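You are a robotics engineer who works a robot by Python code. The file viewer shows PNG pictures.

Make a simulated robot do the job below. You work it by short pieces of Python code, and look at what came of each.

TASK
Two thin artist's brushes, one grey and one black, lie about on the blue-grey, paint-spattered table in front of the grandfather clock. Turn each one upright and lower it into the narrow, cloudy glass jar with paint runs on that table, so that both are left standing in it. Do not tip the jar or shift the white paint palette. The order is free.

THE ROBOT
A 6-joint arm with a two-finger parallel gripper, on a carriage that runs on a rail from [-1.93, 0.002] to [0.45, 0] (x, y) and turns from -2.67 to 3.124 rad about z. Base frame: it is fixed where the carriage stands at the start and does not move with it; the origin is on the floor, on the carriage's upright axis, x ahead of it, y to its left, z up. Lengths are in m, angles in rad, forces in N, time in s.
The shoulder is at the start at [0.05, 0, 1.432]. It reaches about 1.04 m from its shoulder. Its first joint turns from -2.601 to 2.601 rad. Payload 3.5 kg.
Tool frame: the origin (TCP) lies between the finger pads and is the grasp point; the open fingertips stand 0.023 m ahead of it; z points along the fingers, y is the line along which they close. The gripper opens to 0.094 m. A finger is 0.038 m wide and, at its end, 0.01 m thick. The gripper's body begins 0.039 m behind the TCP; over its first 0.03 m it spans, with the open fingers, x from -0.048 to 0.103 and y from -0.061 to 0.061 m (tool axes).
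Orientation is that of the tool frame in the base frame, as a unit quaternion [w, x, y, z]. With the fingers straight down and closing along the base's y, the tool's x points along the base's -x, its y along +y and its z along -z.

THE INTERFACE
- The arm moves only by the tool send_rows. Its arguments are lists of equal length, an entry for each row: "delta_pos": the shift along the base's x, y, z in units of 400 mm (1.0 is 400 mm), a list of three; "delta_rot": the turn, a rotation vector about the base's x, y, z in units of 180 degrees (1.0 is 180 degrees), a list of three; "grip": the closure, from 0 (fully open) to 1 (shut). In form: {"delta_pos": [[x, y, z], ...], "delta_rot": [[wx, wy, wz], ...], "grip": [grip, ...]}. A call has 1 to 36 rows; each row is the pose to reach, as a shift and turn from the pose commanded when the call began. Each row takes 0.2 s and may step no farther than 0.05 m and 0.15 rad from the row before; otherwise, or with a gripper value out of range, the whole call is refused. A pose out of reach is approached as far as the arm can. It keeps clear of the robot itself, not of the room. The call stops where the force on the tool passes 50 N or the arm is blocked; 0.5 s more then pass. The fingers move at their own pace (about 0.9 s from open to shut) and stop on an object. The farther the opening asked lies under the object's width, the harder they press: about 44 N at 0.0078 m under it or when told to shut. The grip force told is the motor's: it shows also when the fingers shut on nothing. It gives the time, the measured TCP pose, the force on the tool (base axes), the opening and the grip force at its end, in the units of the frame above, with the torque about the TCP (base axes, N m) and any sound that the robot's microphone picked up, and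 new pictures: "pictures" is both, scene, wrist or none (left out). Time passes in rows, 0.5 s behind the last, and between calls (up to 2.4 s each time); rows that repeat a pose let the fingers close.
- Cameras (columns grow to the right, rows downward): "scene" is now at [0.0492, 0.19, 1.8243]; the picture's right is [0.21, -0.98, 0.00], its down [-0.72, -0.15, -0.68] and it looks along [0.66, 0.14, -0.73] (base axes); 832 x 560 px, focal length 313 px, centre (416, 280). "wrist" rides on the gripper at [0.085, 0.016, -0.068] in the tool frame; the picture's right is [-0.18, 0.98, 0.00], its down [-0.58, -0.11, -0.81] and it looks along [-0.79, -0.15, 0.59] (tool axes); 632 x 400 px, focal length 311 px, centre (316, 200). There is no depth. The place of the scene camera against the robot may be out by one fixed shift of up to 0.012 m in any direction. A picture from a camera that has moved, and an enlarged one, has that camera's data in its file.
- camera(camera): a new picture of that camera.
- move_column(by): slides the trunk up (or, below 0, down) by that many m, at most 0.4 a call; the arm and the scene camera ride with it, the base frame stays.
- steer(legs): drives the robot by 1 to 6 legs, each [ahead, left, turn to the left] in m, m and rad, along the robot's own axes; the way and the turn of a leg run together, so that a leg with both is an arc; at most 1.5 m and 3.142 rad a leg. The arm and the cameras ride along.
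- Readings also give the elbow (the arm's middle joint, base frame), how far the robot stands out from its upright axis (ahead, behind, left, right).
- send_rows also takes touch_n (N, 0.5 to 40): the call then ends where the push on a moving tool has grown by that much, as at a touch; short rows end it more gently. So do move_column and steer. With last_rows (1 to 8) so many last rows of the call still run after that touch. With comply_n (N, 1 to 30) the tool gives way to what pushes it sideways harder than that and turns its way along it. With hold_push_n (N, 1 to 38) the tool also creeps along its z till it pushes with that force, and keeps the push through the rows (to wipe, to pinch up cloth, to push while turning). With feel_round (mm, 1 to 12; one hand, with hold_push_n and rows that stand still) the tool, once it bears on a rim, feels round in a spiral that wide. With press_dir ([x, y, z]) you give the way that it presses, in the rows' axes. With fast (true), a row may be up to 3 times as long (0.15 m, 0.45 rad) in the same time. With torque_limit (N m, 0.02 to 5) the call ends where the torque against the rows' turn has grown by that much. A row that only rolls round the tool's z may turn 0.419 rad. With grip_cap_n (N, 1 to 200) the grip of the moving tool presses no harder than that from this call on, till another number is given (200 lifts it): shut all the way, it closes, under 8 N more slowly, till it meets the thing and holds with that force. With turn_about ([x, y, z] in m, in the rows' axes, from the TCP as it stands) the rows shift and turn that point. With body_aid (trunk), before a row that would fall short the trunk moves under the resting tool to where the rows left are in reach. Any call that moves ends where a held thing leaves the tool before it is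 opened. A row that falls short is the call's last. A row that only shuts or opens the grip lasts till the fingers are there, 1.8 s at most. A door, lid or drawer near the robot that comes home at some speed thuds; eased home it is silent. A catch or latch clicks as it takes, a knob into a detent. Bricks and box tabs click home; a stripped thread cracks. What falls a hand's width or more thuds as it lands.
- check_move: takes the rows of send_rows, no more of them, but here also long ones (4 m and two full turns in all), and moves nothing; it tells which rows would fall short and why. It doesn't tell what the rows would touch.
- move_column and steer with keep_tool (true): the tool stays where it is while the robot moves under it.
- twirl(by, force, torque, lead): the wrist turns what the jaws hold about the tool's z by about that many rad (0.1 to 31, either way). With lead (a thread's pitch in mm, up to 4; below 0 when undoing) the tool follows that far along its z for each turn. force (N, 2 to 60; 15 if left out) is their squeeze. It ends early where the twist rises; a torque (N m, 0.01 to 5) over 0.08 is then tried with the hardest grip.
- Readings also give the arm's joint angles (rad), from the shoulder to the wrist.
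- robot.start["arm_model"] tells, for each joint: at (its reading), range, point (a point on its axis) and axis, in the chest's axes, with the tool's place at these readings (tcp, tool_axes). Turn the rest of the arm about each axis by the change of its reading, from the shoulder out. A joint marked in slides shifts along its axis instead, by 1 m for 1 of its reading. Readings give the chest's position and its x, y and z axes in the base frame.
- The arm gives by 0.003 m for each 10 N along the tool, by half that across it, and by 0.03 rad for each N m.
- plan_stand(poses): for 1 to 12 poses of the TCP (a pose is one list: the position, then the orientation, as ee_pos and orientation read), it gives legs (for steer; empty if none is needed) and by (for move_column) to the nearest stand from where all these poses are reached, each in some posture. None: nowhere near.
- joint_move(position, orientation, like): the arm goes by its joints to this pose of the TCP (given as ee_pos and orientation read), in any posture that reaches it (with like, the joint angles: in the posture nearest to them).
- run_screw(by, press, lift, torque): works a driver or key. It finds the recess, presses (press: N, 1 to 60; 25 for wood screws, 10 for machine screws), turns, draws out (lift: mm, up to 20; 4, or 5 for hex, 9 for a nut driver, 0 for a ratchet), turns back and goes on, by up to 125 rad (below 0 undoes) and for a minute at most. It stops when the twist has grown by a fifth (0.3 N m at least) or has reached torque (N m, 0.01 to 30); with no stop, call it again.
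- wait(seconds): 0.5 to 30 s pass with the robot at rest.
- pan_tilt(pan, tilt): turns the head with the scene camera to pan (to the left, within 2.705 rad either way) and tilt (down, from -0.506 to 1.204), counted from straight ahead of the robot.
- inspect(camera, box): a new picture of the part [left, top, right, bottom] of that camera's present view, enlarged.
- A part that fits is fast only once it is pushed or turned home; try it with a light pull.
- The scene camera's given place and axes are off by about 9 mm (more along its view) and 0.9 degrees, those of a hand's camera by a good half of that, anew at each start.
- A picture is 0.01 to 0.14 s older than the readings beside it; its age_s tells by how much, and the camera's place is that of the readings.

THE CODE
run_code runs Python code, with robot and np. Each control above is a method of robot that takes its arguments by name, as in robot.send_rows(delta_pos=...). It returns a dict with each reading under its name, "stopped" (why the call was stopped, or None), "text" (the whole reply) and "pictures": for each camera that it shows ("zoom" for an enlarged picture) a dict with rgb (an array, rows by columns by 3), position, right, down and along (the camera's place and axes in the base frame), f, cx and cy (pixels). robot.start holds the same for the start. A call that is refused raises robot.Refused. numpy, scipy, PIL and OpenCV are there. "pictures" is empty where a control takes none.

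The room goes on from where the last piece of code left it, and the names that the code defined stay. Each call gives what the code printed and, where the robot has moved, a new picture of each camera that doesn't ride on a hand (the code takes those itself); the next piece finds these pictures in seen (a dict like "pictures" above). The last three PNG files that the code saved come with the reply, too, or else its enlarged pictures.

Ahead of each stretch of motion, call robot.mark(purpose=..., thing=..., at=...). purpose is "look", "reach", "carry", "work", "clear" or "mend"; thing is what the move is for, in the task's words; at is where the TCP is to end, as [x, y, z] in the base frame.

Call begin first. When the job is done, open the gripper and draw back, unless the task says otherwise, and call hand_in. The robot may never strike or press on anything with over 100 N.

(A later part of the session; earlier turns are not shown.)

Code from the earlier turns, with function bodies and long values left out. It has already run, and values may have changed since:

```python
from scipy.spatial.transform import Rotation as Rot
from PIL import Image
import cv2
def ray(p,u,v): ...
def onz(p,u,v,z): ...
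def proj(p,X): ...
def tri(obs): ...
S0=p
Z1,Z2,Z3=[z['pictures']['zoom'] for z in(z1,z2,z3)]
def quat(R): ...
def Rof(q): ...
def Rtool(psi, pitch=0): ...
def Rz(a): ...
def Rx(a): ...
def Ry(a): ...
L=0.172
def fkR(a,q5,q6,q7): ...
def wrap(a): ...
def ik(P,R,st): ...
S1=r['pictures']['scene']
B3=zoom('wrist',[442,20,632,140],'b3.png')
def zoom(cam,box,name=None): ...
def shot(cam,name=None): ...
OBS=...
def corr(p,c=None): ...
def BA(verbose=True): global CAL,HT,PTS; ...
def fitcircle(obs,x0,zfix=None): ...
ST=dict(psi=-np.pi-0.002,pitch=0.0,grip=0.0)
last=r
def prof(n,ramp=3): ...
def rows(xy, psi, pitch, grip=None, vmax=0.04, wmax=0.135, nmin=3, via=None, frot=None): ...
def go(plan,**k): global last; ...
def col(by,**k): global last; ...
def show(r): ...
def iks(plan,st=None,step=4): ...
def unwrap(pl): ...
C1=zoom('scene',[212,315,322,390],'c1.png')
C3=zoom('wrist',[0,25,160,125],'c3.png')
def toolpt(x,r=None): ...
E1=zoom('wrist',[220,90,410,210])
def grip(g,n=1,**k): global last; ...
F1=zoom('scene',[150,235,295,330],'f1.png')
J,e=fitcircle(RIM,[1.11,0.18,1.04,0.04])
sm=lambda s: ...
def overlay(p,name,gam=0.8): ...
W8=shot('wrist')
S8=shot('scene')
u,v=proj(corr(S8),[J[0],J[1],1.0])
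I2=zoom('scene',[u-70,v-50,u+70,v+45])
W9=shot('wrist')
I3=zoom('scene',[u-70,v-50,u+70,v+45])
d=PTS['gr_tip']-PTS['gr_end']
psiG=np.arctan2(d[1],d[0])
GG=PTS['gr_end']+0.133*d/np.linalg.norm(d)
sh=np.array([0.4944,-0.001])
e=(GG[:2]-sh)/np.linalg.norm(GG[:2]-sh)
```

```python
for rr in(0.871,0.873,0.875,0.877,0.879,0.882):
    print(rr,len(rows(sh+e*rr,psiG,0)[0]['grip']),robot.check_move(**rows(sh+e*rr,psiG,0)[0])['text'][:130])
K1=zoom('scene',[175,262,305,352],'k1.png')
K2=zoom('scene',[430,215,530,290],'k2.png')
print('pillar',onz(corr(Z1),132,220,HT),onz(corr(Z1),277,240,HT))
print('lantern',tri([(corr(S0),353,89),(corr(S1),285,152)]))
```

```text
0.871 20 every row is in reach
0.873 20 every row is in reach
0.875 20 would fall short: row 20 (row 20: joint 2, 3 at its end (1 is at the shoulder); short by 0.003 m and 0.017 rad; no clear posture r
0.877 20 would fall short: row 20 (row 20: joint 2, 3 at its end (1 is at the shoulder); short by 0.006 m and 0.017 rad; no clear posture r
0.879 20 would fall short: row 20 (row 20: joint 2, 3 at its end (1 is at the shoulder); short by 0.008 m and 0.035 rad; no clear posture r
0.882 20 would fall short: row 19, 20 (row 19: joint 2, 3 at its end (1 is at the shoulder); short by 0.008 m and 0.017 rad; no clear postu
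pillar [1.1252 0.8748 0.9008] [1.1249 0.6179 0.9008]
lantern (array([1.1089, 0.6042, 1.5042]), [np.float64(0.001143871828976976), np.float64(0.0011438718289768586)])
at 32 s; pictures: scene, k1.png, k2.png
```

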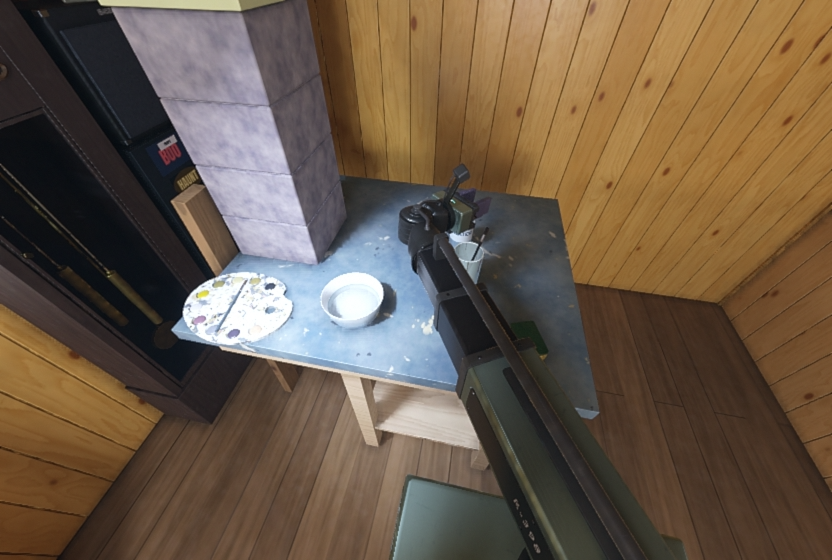

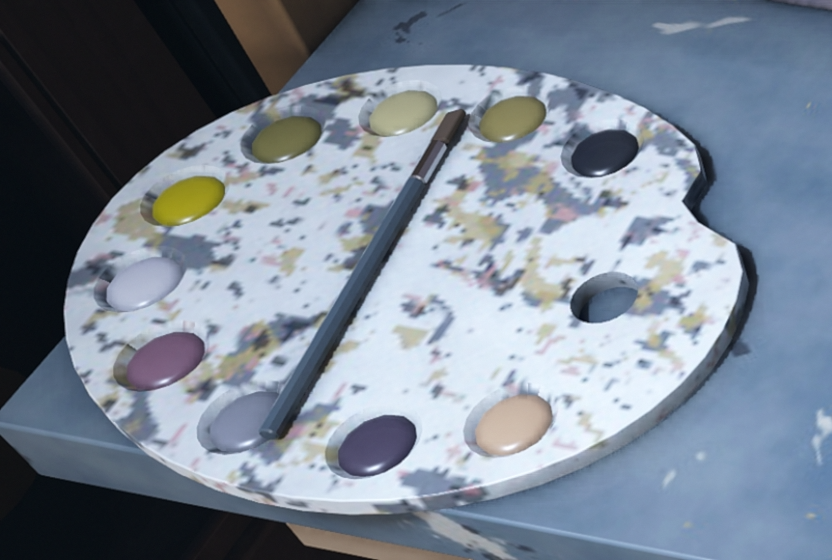

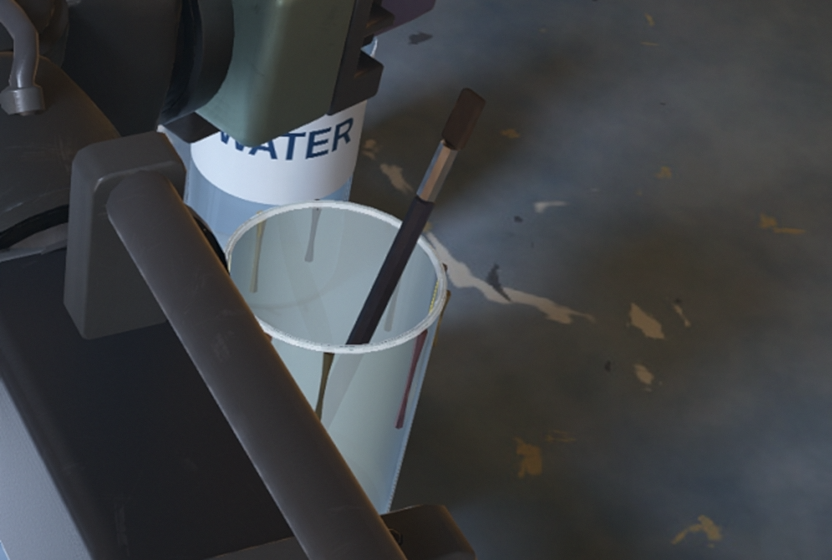

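```python
GG=PTS['gr_end']+0.125*d/np.linalg.norm(d)
robot.mark(purpose='reach',thing='grey brush',at=[float(GG[0]),float(GG[1]),0.937])
last=robot.steer(legs=[[0,0,0.9]],keep_tool=True);show(last);print(last['chest axes'])
S9=shot('scene')
u,v=proj(corr(S9),[0.92,0.75,0.91])
M1=zoom('scene',[u-55,v-37,u+55,v+37],'m1.png')
for n in ['gr_end','gr_fer','gr_tip','hole','peach','purple','scorner']: print(n,proj(corr(M1),PTS[n]))
```

```text
t: 39.7 | ee_pos: [1.1264, 0.1849, 1.1755] | orientation: [0.223, 0.694, -0.249, 0.637] | ft_force: [-0.2, -0.3, 0.4] | ft_torque: [0.01, -0.01, 0.04] | opening: 0.0356 | grip_force: 0.1 | joint angles: [0.452, 0.0, 0.089, 0.089, -1.475, -1.138, -1.604] | trunk travel left (down, up): [-0.716, 0.254] | robot x, y, heading: [0.447, -0.0038, 0.907] | chest position: [0.4448, 0.0001, 1.1906] | STOPPED None
[[0.6159, 0.7879, 0.0], [-0.7879, 0.6159, 0.0001], [0.0001, 0.0, 1.0]]
gr_end [240.3932 321.442 ]
gr_fer [471.2926 207.1807]
gr_tip [537.1626 174.0568]
hole [551.793  396.7029]
peach [413.7352 442.333 ]
purple [304.7986 384.2813]
scorner [ 60.6252 185.7071]
at 40 s; pictures: scene, m1.png
```

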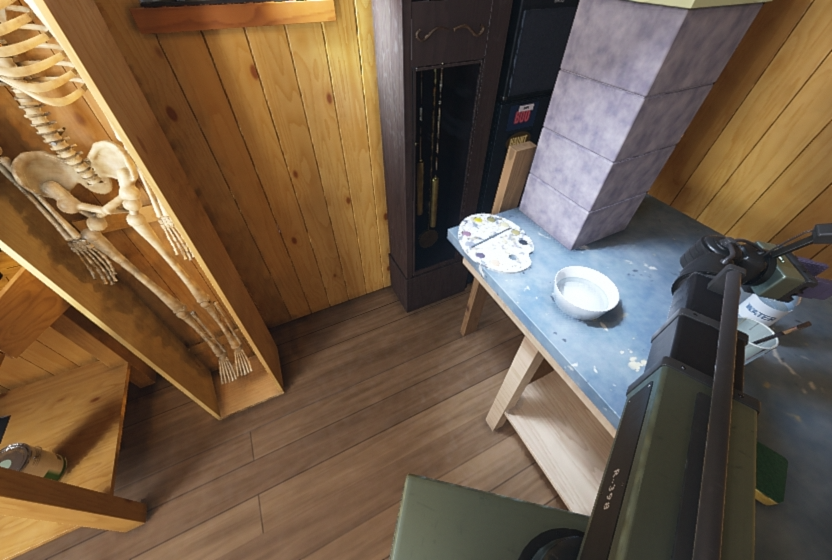

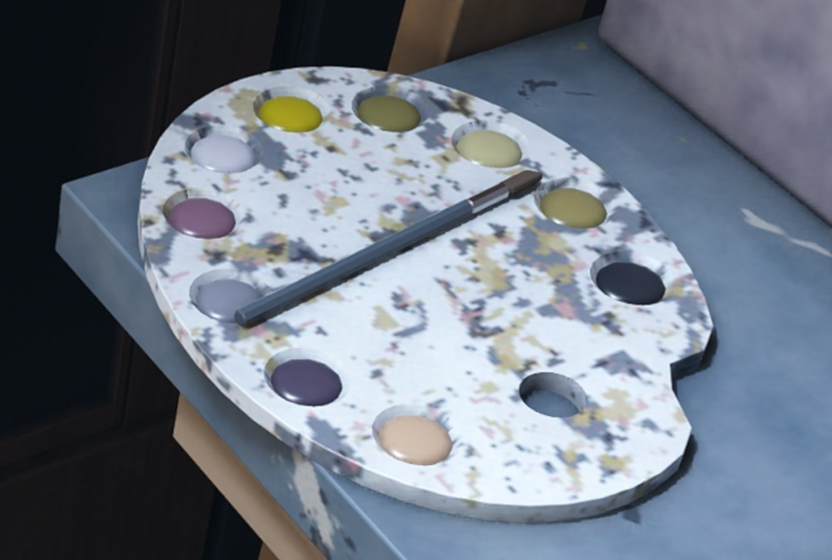

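```python
for n,uv in dict(gr_end=(241,319),gr_fer=(471,205),gr_tip=(538,173),hole=(553,395),peach=(415,440),purple=(307,382),scorner=(62,185)).items(): OBS[n].append((M1,*uv))
BA(False);print({n:PTS[n] for n in['gr_end','gr_fer','gr_tip','hole']})
def RT(a): return Rtool(a[0],a[1])@Rx(a[2])
def angs(R):
    M=R@np.diag([1,-1,-1.]); e=Rot.from_matrix(M).as_euler('ZYX'); return np.array([e[0],-e[1],e[2]])
def rows2(xy,a1,grip=None,a0=None,vmax=0.042,wmax=0.135,nmin=2,via=None,frot=None):
    P0=np.array(last['ee_pos']);a0=np.array(ST['a'] if a0 is None else a0);a1=np.array(a1);R0=RT(a0);R1=RT(a1)
    Wa=P0-L*R0[:,2]; Wb=np.r_[np.array(xy[:2])-L*R1[:2,2],Wa[2]]
    Wm=(Wa+Wb)/2 if via is None else np.r_[via,Wa[2]]
    g=ST['grip'] if grip is None else grip
    for n in range(nmin,37):
        Ps=[P0];Rs=[R0];G=[]
        for s in prof(n):
            t=s if frot is None else frot(s)
            R=RT(a0+t*(a1-a0))
            Ps.append((1-s)**2*Wa+2*s*(1-s)*Wm+s*s*Wb+L*R[:,2]);Rs.append(R);G.append(float(np.clip(ST['grip']+s*(g-ST['grip']),0,1)))
        dp=np.linalg.norm(np.diff(Ps,axis=0),axis=1).max()
        dr=max(Rot.from_matrix(b@a.T).magnitude() for a,b in zip(Rs,Rs[1:]))
        if dp<=vmax and dr<=wmax: break
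    a=dict(delta_pos=[((P-P0)/0.4).tolist() for P in Ps[1:]],delta_rot=[(Rot.from_matrix(R@R0.T).as_rotvec()/np.pi).tolist() for R in Rs[1:]],grip=G)
    return a,dict(a=a1,grip=g),Ps,Rs
ST['a']=angs(Rof(last['orientation']));print(ST['a'])
d=PTS['gr_tip']-PTS['gr_end']; psiG=np.arctan2(d[1],d[0]); GG=PTS['gr_end']+0.125*d/np.linalg.norm(d)
aG=[psiG,np.radians(1),np.radians(3.5)]
TG=GG-0.021*RT(aG)[:,2];print(psiG,GG,TG)
HULL=np.array([[x,y,z] for x in(-.048,.11) for y in(-.061,.061) for z in(-.039,-.1)]+[[x,y,.023] for x in(-.019,.019) for y in(-.03,.03)])
def pil(p): return np.hypot(max(1.125-p[0],0),max(0.618-p[1],0))
pl=rows2(TG,aG,grip=0.72,via=[0.87,0.55])
for P,R in zip(pl[2],pl[3]):
    H=P+HULL@R.T;print(P,'pillar',round(min(pil(h) for h in H),3),'low',round(H[:,2].min(),3))
STAND=[0.4446,-0.0005,0.907]
iks(pl,STAND)
print(robot.check_move(**pl[0])['text'])
```

```text
rms 0.3294253490241451 max 1.2436671951654665 cal [ 0.002   0.0005  0.0078  0.0041  0.0101  0.0018  0.0037 -0.0019 -0.0047
 -0.0049  0.0032 -0.0026] table 0.9008829736758551 0.0037055918607270377
{'gr_end': array([0.8343, 0.7593, 0.9138]), 'gr_fer': array([0.9665, 0.7752, 0.9178]), 'gr_tip': array([1.0061, 0.7796, 0.9196]), 'hole': array([0.9268, 0.6659, 0.9103])}
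[-0.7687  1.4821  0.0872]
0.11791112872065938 [0.9584 0.774  0.918 ] [0.9582 0.7727 0.9389]
[1.1264 0.1849 1.1755] pillar 0.323 low 1.131
[1.124  0.1939 1.172 ] pillar 0.314 low 1.128
[1.1193 0.2119 1.1651] pillar 0.298 low 1.123
[1.1123 0.2393 1.1548] pillar 0.274 low 1.115
[1.1028 0.2761 1.1413] pillar 0.245 low 1.105
[1.0933 0.3131 1.1281] pillar 0.22 low 1.096
[1.0835 0.3503 1.1154] pillar 0.197 low 1.087
[1.0735 0.3873 1.1031] pillar 0.17 low 1.074
[1.0634 0.4241 1.0914] pillar 0.148 low 1.061
[1.053  0.4603 1.0803] pillar 0.12 low 1.05
[1.0425 0.4959 1.07  ] pillar 0.086 low 1.039
[1.032  0.5306 1.0605] pillar 0.054 low 1.029
[1.0215 0.5643 1.0518] pillar 0.03 low 1.02
[1.0111 0.5969 1.0441] pillar 0.032 low 1.013
[1.0011 0.6282 1.0373] pillar 0.037 low 1.006
[0.9914 0.658  1.0315] pillar 0.042 low 1.001
[0.9824 0.6863 1.0268] pillar 0.047 low 0.997
[0.9741 0.7131 1.0232] pillar 0.052 low 0.995
[0.9669 0.7382 1.0207] pillar 0.051 low 0.993
[0.9622 0.7559 1.0195] pillar 0.051 low 0.993
[0.9594 0.7672 1.0191] pillar 0.051 low 0.994
[0.9582 0.7727 1.019 ] pillar 0.051 low 0.994
0 [1.1264 0.1849 1.1755] {'q1': 0.451, 'r': 0.5768, 'zw': 1.1907, 'q5': -1.474, 'q6': -1.139, 'q7': -1.604}
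4 [1.1028 0.2761 1.1413] {'q1': 0.32, 'r': 0.5858, 'zw': 1.1907, 'q5': -1.253, 'q6': -1.164, 'q7': -1.675}
8 [1.0634 0.4241 1.0914] {'q1': 0.147, 'r': 0.6295, 'zw': 1.1907, 'q5': -0.903, 'q6': -1.202, 'q7': -1.792}
12 [1.0215 0.5643 1.0518] {'q1': 0.027, 'r': 0.6989, 'zw': 1.1907, 'q5': -0.554, 'q6': -1.251, 'q7': -1.942}
16 [0.9824 0.6863 1.0268] {'q1': -0.045, 'r': 0.7846, 'zw': 1.1907, 'q5': -0.223, 'q6': -1.354, 'q7': -2.121}
20 [0.9594 0.7672 1.0191] {'q1': -0.075, 'r': 0.8622, 'zw': 1.1907, 'q5': 0.01, 'q6': -1.499, 'q7': -2.267}
21 [0.9582 0.7727 1.019 ] {'q1': -0.077, 'r': 0.8684, 'zw': 1.1907, 'q5': 0.026, 'q6': -1.513, 'q7': -2.277}
every row is in reach
at 40 s; pictures: scene
```

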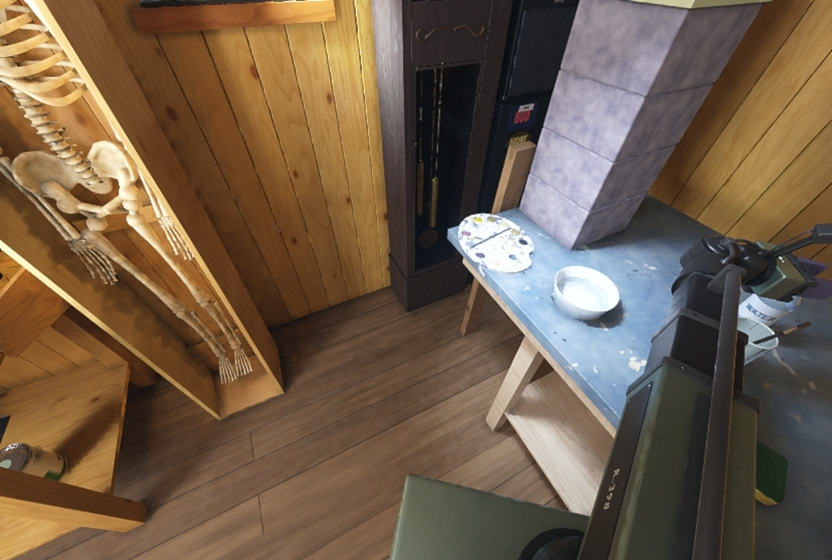

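```python
pl=rows2(TG,aG,grip=0.74,via=[0.83,0.56])
print(min(min(pil(h) for h in P+HULL@R.T) for P,R in zip(pl[2],pl[3])))
c=robot.check_move(**pl[0])['text'];print(c)
if c.startswith('every'):
    go(pl)
    W10=shot('wrist','w10.png')
    N1=zoom('wrist',[170,0,470,190],'n1.png')
    S10=shot('scene')
    u,v=proj(corr(S10),[0.93,0.76,0.96])
    N2=zoom('scene',[u-70,v-47,u+70,v+47],'n2.png')
    for n in ['gr_end','gr_fer','gr_tip','hole','peach','purple','scorner']: print(n,proj(corr(N1),PTS[n]),proj(corr(W10),PTS[n]))
```

```text
0.04838222256969815
every row is in reach
t: 44.5 | ee_pos: [0.9587, 0.772, 1.0208] | orientation: [-0.031, 0.998, 0.059, 0.006] | ft_force: [0.0, 0.0, 0.0] | ft_torque: [-0.02, -0.02, -0.01] | opening: 0.0235 | grip_force: 0.1 | joint angles: [-0.075, 0.0, 0.234, 0.234, 0.03, -1.515, -2.279] | joints allow a turn about the tool's z of: [5.236, -0.698] | trunk travel left (down, up): [-0.716, 0.254] | robot x, y, heading: [0.447, -0.0038, 0.907] | chest position: [0.4449, 0.0002, 1.191] | STOPPED None
gr_end [362.242  390.3924] [341.952  185.4155]
gr_fer [302.7683  79.2803] [313.7052  37.6539]
gr_tip [ 268.3454 -107.6733] [297.3562 -51.1391]
hole [676.8001 189.4176] [491.3503  89.9633]
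peach [592.7975 333.4492] [451.4536 158.3706]
purple [457.662  367.5161] [387.2714 174.5505]
scorner [ 87.1423 382.3772] [211.2944 181.6087]
at 45 s; pictures: scene, w10.png, n1.png, n2.png
```

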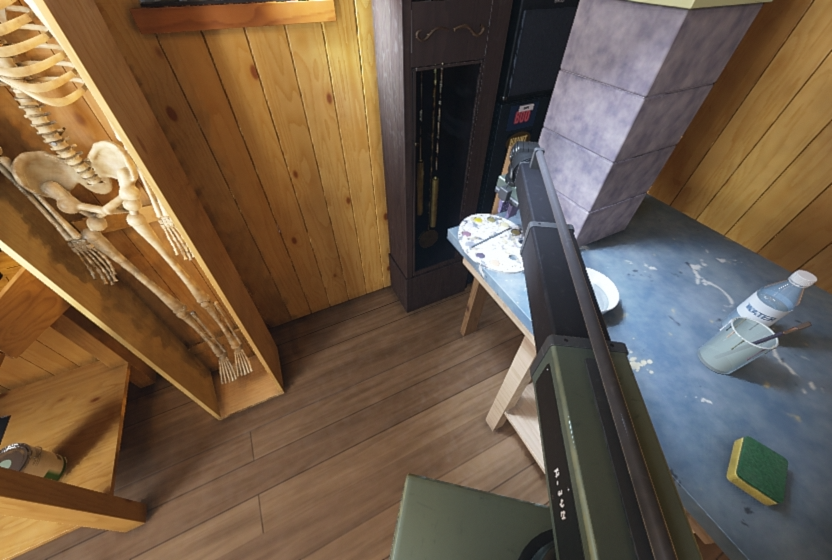

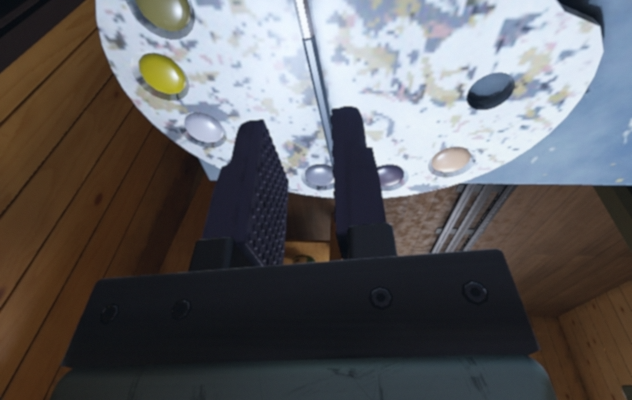

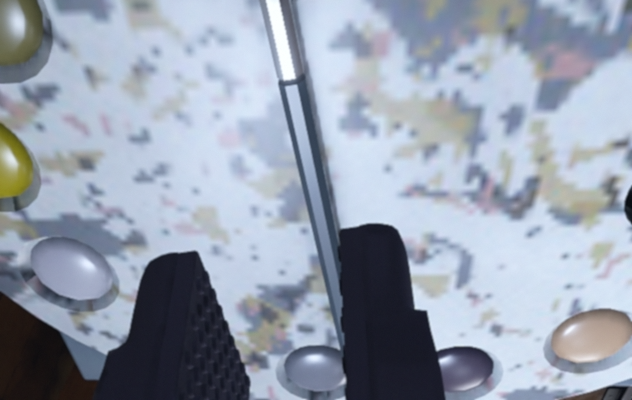

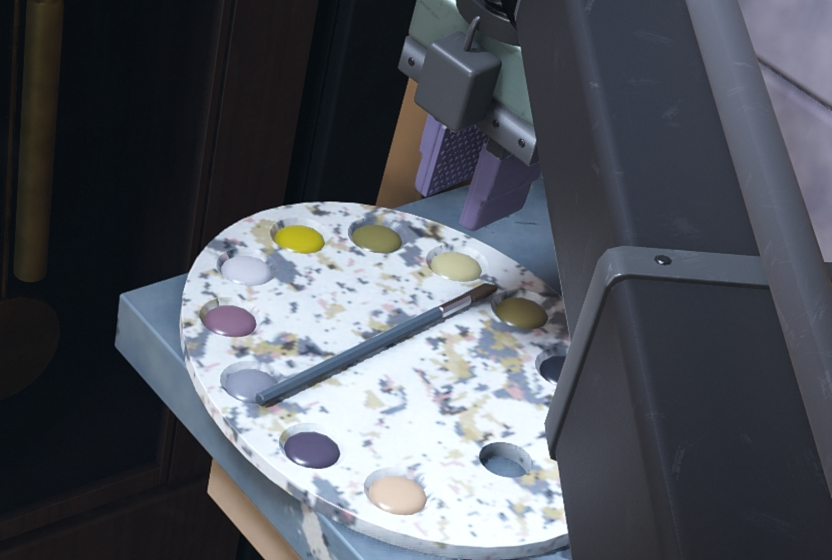

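```python
def ortho(p,z,x0=0.80,x1=1.04,y0=0.62,y1=0.90,res=0.0004):
    q=corr(p);xs=np.arange(x1,x0,-res);ys=np.arange(y1,y0,-res)
    X,Y=np.meshgrid(xs,ys,indexing='ij');Rr=np.stack([X,Y,np.full_like(X,z)],-1)-q['position']
    a=Rr@q['along'];U=q['cx']+q['f']*(Rr@q['right'])/a;V=q['cy']+q['f']*(Rr@q['down'])/a
    return cv2.remap(p['rgb'],U.astype(np.float32),V.astype(np.float32),cv2.INTER_LINEAR),xs,ys
zp=0.911
def addmatches(ref,views,pts,tag,zp,hw=28,sw=22):
    O,xs,ys=ortho(ref,zp);Os=[ortho(v,zp)[0] for v in views]
    g=lambda im:cv2.GaussianBlur(cv2.cvtColor(im,cv2.COLOR_RGB2GRAY).astype(np.float32),(0,0),1.5)
    for k,(x,y) in enumerate(pts):
        i=np.argmin(abs(xs-x));j=np.argmin(abs(ys-y));T=g(O)[i-hw:i+hw+1,j-hw:j+hw+1]
        ob=[(ref,*proj(corr(ref),[xs[i],ys[j],zp]))];msg=[]
        for v,Ov in zip(views,Os):
            m=cv2.matchTemplate(g(Ov)[i-hw-sw:i+hw+sw+1,j-hw-sw:j+hw+sw+1],T,cv2.TM_CCOEFF_NORMED)
            a,b=np.unravel_index(m.argmax(),m.shape);msg.append((int(a-sw),int(b-sw),round(float(m.max()),2)))
            if m.max()>0.7: ob.append((v,*proj(corr(v),[xs[i+a-sw],ys[j+b-sw],zp])))
        print(x,y,msg)
        if len(ob)>2: OBS[tag+str(k)]=ob
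    return O,Os
PP=[(0.955,0.80),(0.955,0.75),(0.93,0.735),(0.95,0.72),(0.935,0.80),(0.905,0.725)]
O,Os=addmatches(N1,[C1,F1,K1,M1,B3,C3],PP,'p',zp)
Image.fromarray(np.hstack([O,Os[1]])).save('o.png')
OBS['gr_fer'].append((N1,291,81));OBS['hole'].append((W10,491,90));OBS['peach'].append((W10,450.5,159.5))
BA(False)
for n in PTS:
    if n[0] in 'pgh': print(n,PTS[n])
```

```text
0.955 0.8 [(-1, 0, 0.88), (-2, 1, 0.88), (-1, 1, 0.89), (-2, 0, 0.88), (-3, 1, 0.87), (-22, -22, 0.0)]
0.955 0.75 [(-1, 1, 0.95), (-1, 2, 0.94), (-1, 2, 0.94), (-2, 1, 0.94), (-3, 3, 0.94), (-22, -22, 0.0)]
0.93 0.735 [(-1, 1, 0.99), (-1, 2, 0.99), (-1, 2, 0.99), (-2, 1, 0.99), (-3, 2, 0.99), (8, 22, 0.07)]
0.95 0.72 [(-1, 1, 1.0), (-1, 2, 0.99), (-1, 2, 0.99), (-2, 1, 0.99), (-3, 3, 0.99), (22, 22, 0.01)]
0.935 0.8 [(0, 0, 0.94), (0, 1, 0.94), (0, 1, 0.94), (-1, 0, 0.94), (-2, 1, 0.94), (-22, -22, 0.0)]
0.905 0.725 [(-1, 1, 1.0), (-1, 2, 1.0), (-1, 2, 1.0), (-2, 1, 1.0), (-2, 3, 1.0), (7, 5, 0.29)]
rms 0.34155829347789884 max 1.5578548981744234 cal [ 0.0025 -0.0005  0.0066  0.0041  0.0095  0.0018  0.0039 -0.0013 -0.0061
 -0.0056  0.0032 -0.0029] table 0.9020329759648829 0.0036109420711387796
gr_end [0.8343 0.7598 0.9149]
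gr_fer [0.967  0.7771 0.9184]
gr_tip [1.0066 0.7805 0.9204]
hole [0.927  0.6662 0.9115]
peach [0.8616 0.6718 0.9083]
purple [0.8416 0.7205 0.9082]
p0 [0.9554 0.7998 0.9125]
p1 [0.9554 0.7496 0.9123]
p2 [0.9306 0.7344 0.9123]
p3 [0.9506 0.7195 0.9123]
p4 [0.9351 0.8    0.9122]
p5 [0.9053 0.7243 0.9123]
at 45 s; pictures: o.png
```

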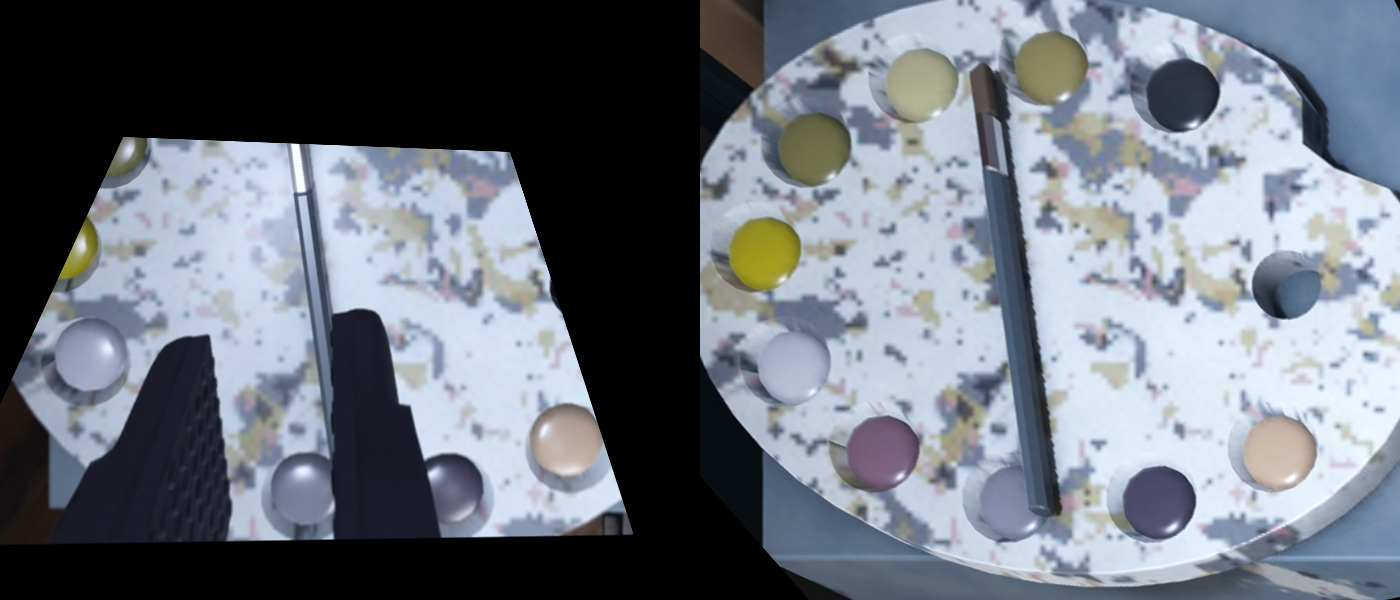

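```python
col(-0.083,touch_n=2.5)
W11=shot('wrist','w11.png')
P1=zoom('wrist',[220,90,410,210]);Image.fromarray((255*(P1['rgb']/255.)**0.6).astype(np.uint8)).save('p1.png')
S11=shot('scene')
u,v=proj(corr(S11),[0.93,0.77,0.92])
P2=zoom('scene',[u-45,v-30,u+45,v+30],'p2.png')
o=last['opening']/2
for x in([.019,-o,.023],[.019,o,.023],[-.019,-o,.023],[-.019,o,.023]):
    print(x,toolpt(x),proj(corr(P1),toolpt(x)),proj(corr(P2),toolpt(x)))
for n in ['gr_end','gr_fer']: print(n,proj(corr(P1),PTS[n]),proj(corr(P2),PTS[n]))
```

```text
t: 50.1 | ee_pos: [0.9592, 0.7722, 0.9364] | orientation: [-0.031, 0.998, 0.059, 0.006] | ft_force: [-0.1, 1.0, -0.2] | ft_torque: [0.02, -0.01, 0.0] | opening: 0.0235 | grip_force: 0.1 | joint angles: [-0.075, 0.0, 0.234, 0.234, 0.03, -1.513, -2.279] | trunk travel left (down, up): [-0.633, 0.337] | robot x, y, heading: [0.447, -0.0038, 0.907] | chest position: [0.4448, -0.0003, 1.1076] | STOPPED None
[0.019, -0.01175, 0.023] [0.9769 0.7875 0.9145] [144.8335  84.9783] [496.5781 233.1525]
[0.019, 0.01175, 0.023] [0.9796 0.7642 0.913 ] [350.545   53.9034] [544.4879 269.8853]
[-0.019, -0.01175, 0.023] [0.9391 0.7831 0.9139] [228.9252 296.8929] [415.8132 269.3014]
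[-0.019, 0.01175, 0.023] [0.9419 0.7598 0.9124] [393.2464 277.4493] [463.3923 307.0068]
gr_end [395.196  607.1711] [198.7163 386.8205]
gr_fer [243.2819 173.8649] [494.8535 246.6429]
at 50 s; pictures: scene, w11.png, p1.png, p2.png
```

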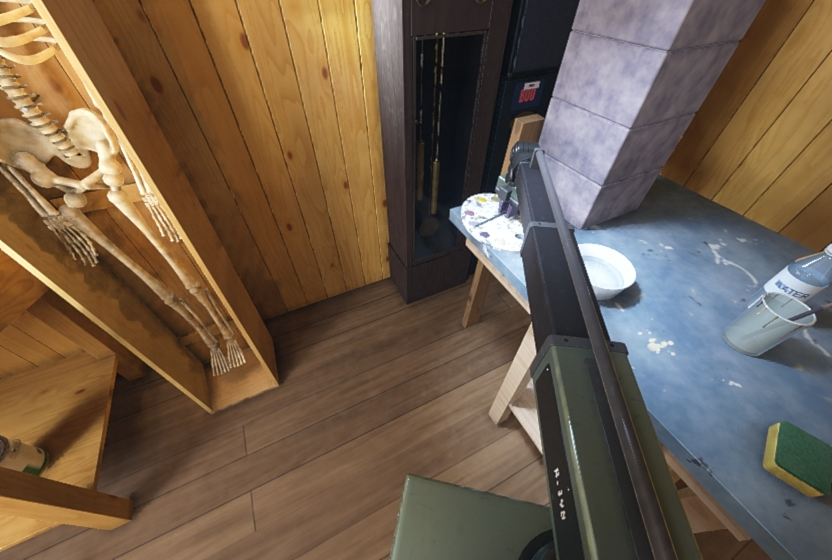

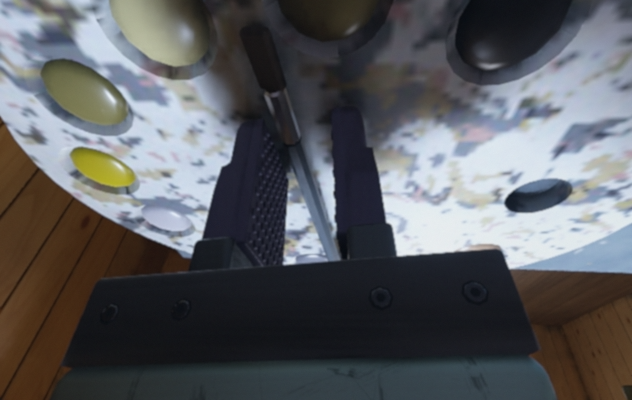

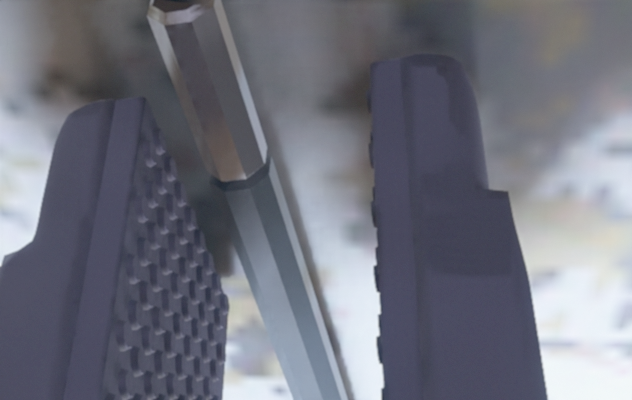

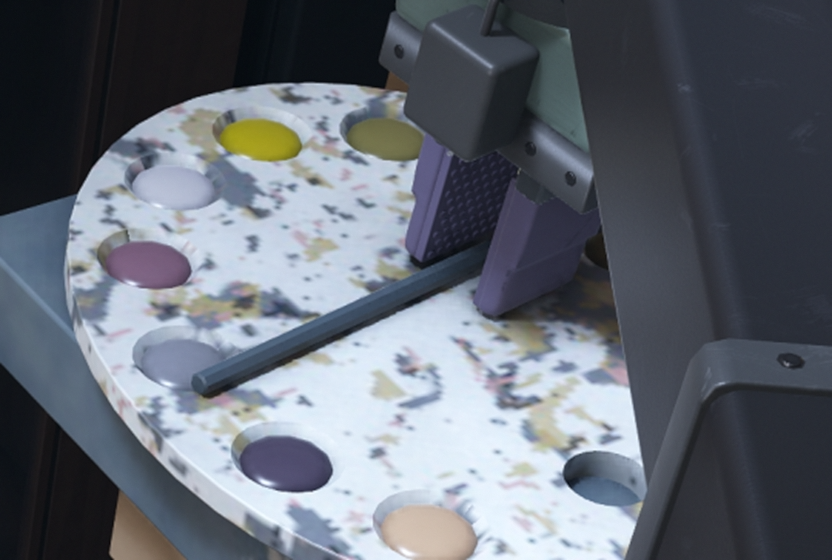

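```python
print(tri([(corr(P1),229,298),(corr(P2),421,263)]), PTS['ftip'],HT)
for a,b in[((208,178),(271,159)),((293,399),(347,399))]:
    A_=onz(corr(P1),*a,0.9123+0.0038);B_=onz(corr(P1),*b,0.9123+0.0038)
    print((A_+B_)/2,np.linalg.norm(A_-B_),Rof(last['orientation']).T@((A_+B_)/2-last['ee_pos']))
for a,b in[((255,220),(318,205)),((318,399),(367,399))]:
    A_=onz(corr(E1),*a,HT+0.0038);B_=onz(corr(E1),*b,HT+0.0038);print(np.linalg.norm(A_-B_))
Image.fromarray(P2['rgb'][200:360,370:610]).resize((960,640),Image.BICUBIC).save('p3.png')
```

```text
(array([0.9408, 0.7828, 0.9157]), [np.float64(0.0002758164572312542), np.float64(0.00027581645723127163)]) [1.0207 0.2843 0.9035] 0.9020329759648829
[0.9657 0.778  0.9161] 0.008565958458879822 [ 0.0068 -0.0037  0.0207]
[0.9171 0.7713 0.9161] 0.008533574498932371 [-0.0422 -0.0028  0.0199]
0.008293864128461883
0.007632782557909018
at 50 s; pictures: p3.png
```

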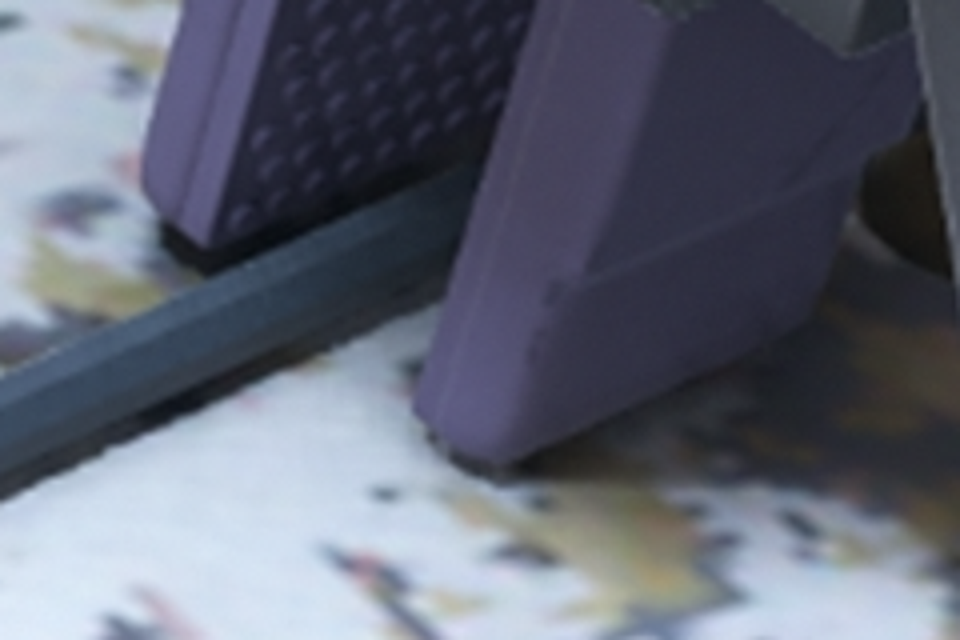

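```python
try: col(-0.001)
except robot.Refused as ex: print('refused',ex)
P3=zoom('scene',[u-45,v-30,u+45,v+30])
Image.fromarray(P3['rgb'][200:360,370:610]).resize((960,640),Image.BICUBIC).save('p3.png')
if last['ft_force'][2]<1.5:
    grip(1.0)
    W12=shot('wrist');Image.fromarray((255*(W12['rgb']/255.)**0.7).astype(np.uint8)).save('w12.png')
    P4=zoom('scene',[u-45,v-30,u+45,v+30],'p4.png')
```

```text
t: 50.6 | ee_pos: [0.9575, 0.7721, 0.9354] | orientation: [-0.031, 0.998, 0.059, 0.006] | ft_force: [-0.4, 0.9, -0.7] | ft_torque: [0.04, -0.01, 0.04] | opening: 0.0235 | grip_force: 0.1 | joint angles: [-0.075, 0.0, 0.234, 0.234, 0.03, -1.513, -2.279] | trunk travel left (down, up): [-0.632, 0.338] | robot x, y, heading: [0.447, -0.0038, 0.907] | chest position: [0.445, -0.0008, 1.1068] | STOPPED None
t: 52.0 | ee_pos: [0.9575, 0.7721, 0.9356] | orientation: [-0.031, 0.998, 0.059, 0.006] | ft_force: [0.6, 0.0, -0.3] | mean force: [-0.16, -0.02, -0.11] | ft_torque: [-0.02, 0.02, 0.03] | opening: 0.0065 | grip_force: 18.7 | joint angles: [-0.075, 0.0, 0.234, 0.234, 0.03, -1.513, -2.279] | joints allow a turn about the tool's z of: [5.236, -0.698] | trunk travel left (down, up): [-0.632, 0.338] | robot x, y, heading: [0.447, -0.0038, 0.907] | chest position: [0.445, -0.0009, 1.1069] | STOPPED None
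at 52 s; pictures: scene, p3.png, w12.png, p4.png
```

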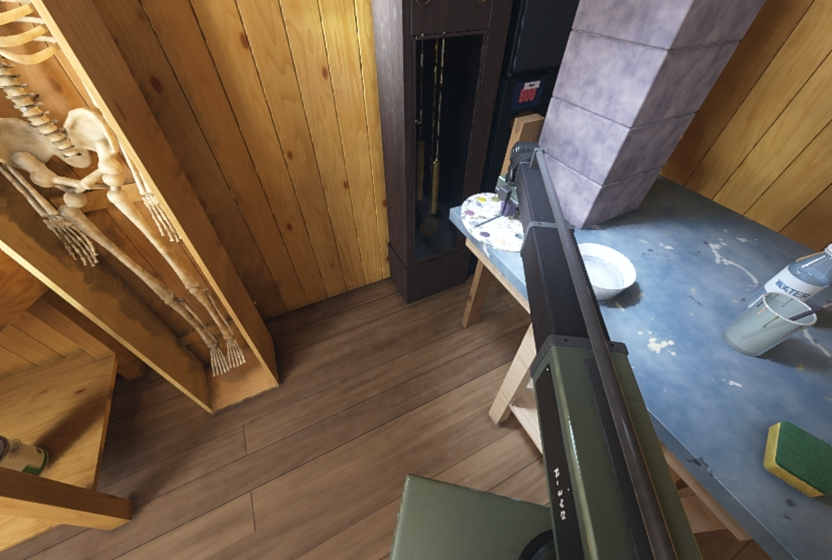

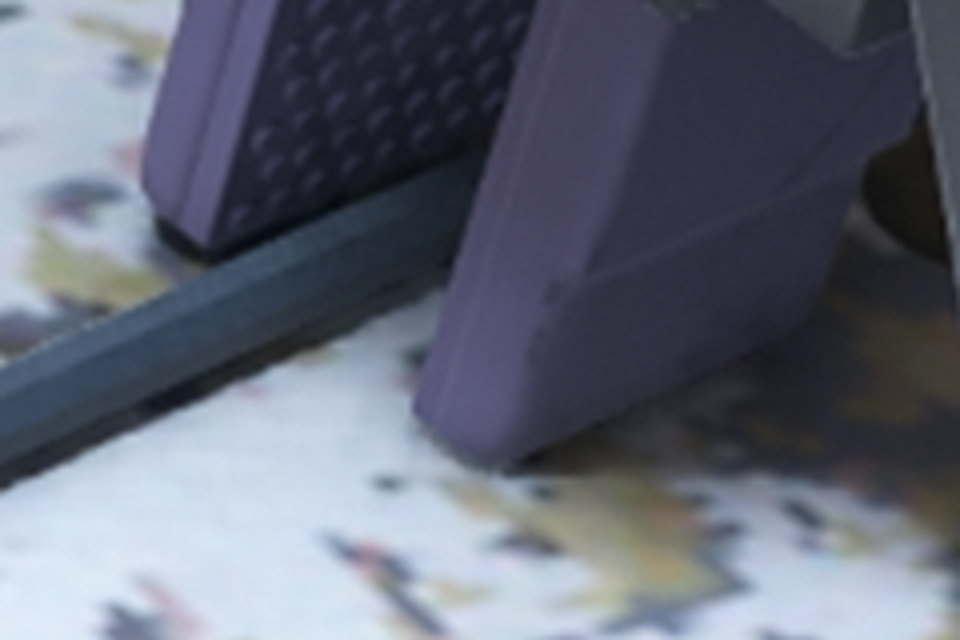

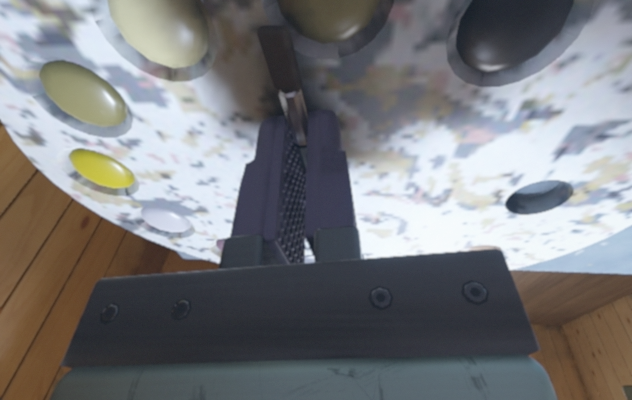

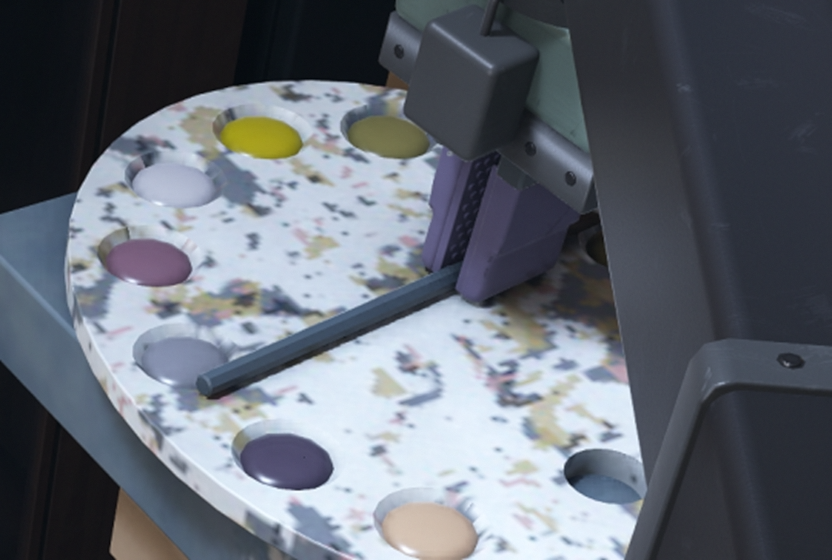

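```python
Rn=Rof(last['orientation']);Pn=np.array([0.9582,0.7721,0.9358])
footT=Rn.T@(PTS['gr_end']+[0,0,0.0003]-Pn);tipT=Rn.T@(PTS['gr_tip']-[0,0,.005]-Pn);print(footT,tipT);footT[1]=tipT[1]=0
robot.mark(purpose='carry',thing='grey brush',at=[1.133,0.19,1.043])
col(0.12)
W13=shot('wrist');Image.fromarray((255*(W13['rgb']/255.)**0.7).astype(np.uint8)).save('w13.png')
S13=shot('scene')
u,v=proj(corr(S13),[J[0],J[1],0.99])
Q1=zoom('scene',[u-70,v-47,min(u+70,832),v+47],'q1.png')
u,v=proj(corr(S13),[0.92,0.76,0.98])
Q2=zoom('scene',[u-70,v-47,u+70,v+47],'q2.png')
print(proj(corr(Q2),toolpt(footT)))
```

```text
[-0.1248 -0.0012  0.0188] [ 0.0487 -0.0014  0.0213]
t: 54.0 | ee_pos: [0.959, 0.7704, 1.0522] | orientation: [-0.032, 0.998, 0.059, 0.007] | ft_force: [1.5, -0.3, 0.5] | ft_torque: [-0.01, 0.01, 0.0] | opening: 0.0002 | grip_force: 34.3 | joint angles: [-0.075, 0.0, 0.234, 0.234, 0.03, -1.513, -2.279] | trunk travel left (down, up): [-0.749, 0.221] | robot x, y, heading: [0.447, -0.0038, 0.907] | chest position: [0.4442, -0.0005, 1.2224] | stopped: the held thing left the tool; the commanded pose is now the measured one | STOPPED the held thing left the tool; the commanded pose is now the measured one
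[305.0534 254.974 ]
at 54 s; pictures: scene, w13.png, q1.png, q2.png
```

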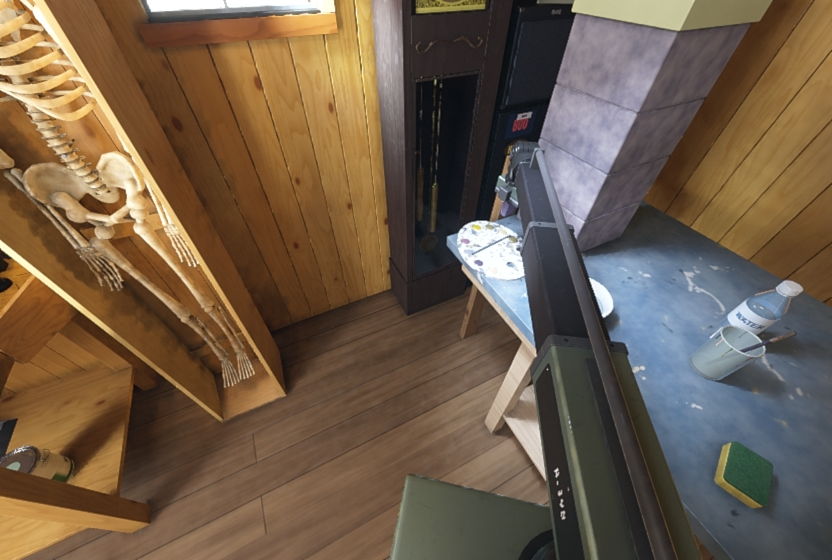

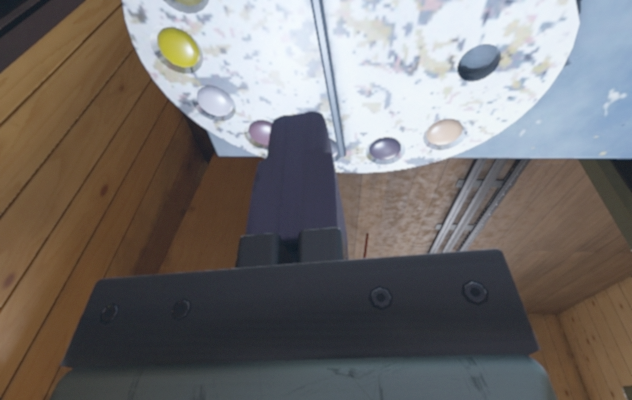

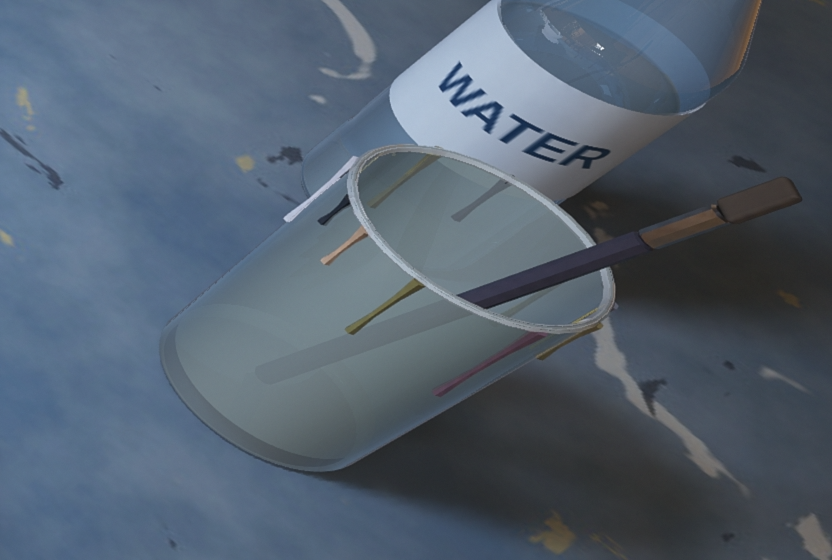

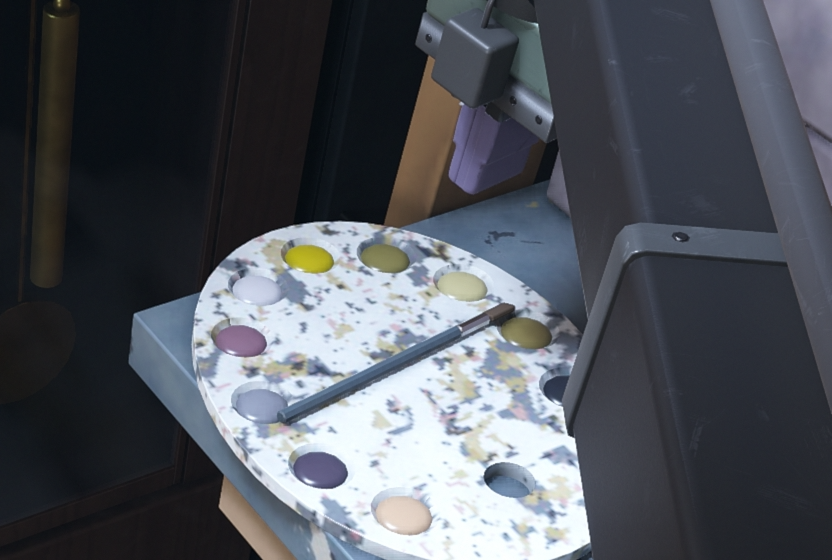

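```python
R1=zoom('wrist',[190,0,490,190],'r1.png')
u,v=proj(corr(S13),[0.92,0.76,0.91])
R2=zoom('scene',[u-45,v-30,u+45,v+30],'r2.png')
Oa=ortho(R1,0.9123)[0];Ob=ortho(N1,0.9123)[0]
Image.fromarray(np.hstack([Oa,Ob])).save('o.png')
keep=dict(OBS);addmatches(N1,[R1,R2],PP,'zz',0.9123);OBS=keep
print(last['text'])
```

```text
0.955 0.8 [(3, -1, 0.94), (-1, -2, 0.89)]
0.955 0.75 [(2, -1, 0.99), (-1, 0, 0.95)]
0.93 0.735 [(3, 0, 1.0), (-1, 0, 0.99)]
0.95 0.72 [(2, 0, 1.0), (-1, 0, 0.99)]
0.935 0.8 [(3, -1, 0.98), (0, -1, 0.93)]
0.905 0.725 [(3, 0, 1.0), (-1, 0, 1.0)]
t: 54.0
ee_pos: [0.959, 0.7704, 1.0522]
orientation: [-0.032, 0.998, 0.059, 0.007]
ft_force: [1.5, -0.3, 0.5]
ft_torque: [-0.01, 0.01, 0.0]
opening: 0.0002
grip_force: 34.3
joint angles: [-0.075, 0.0, 0.234, 0.234, 0.03, -1.513, -2.279]
elbow: [0.901, 0.676, 1.2221]
trunk travel left (down, up): [-0.749, 0.221]
robot x, y, heading: [0.447, -0.0038, 0.907]
stands out: [0.994, 1.685, 2.113, 0.245]
chest position: [0.4442, -0.0005, 1.2224]
chest axes: [[0.6158, 0.7879, 0.0001], [-0.7879, 0.6158, 0.0], [0.0, -0.0001, 1.0]]
head pan, tilt: [0.208, 0.824]
stopped: the held thing left the tool; the commanded pose is now the measured one
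at 54 s; pictures: r1.png, r2.png, o.png
```

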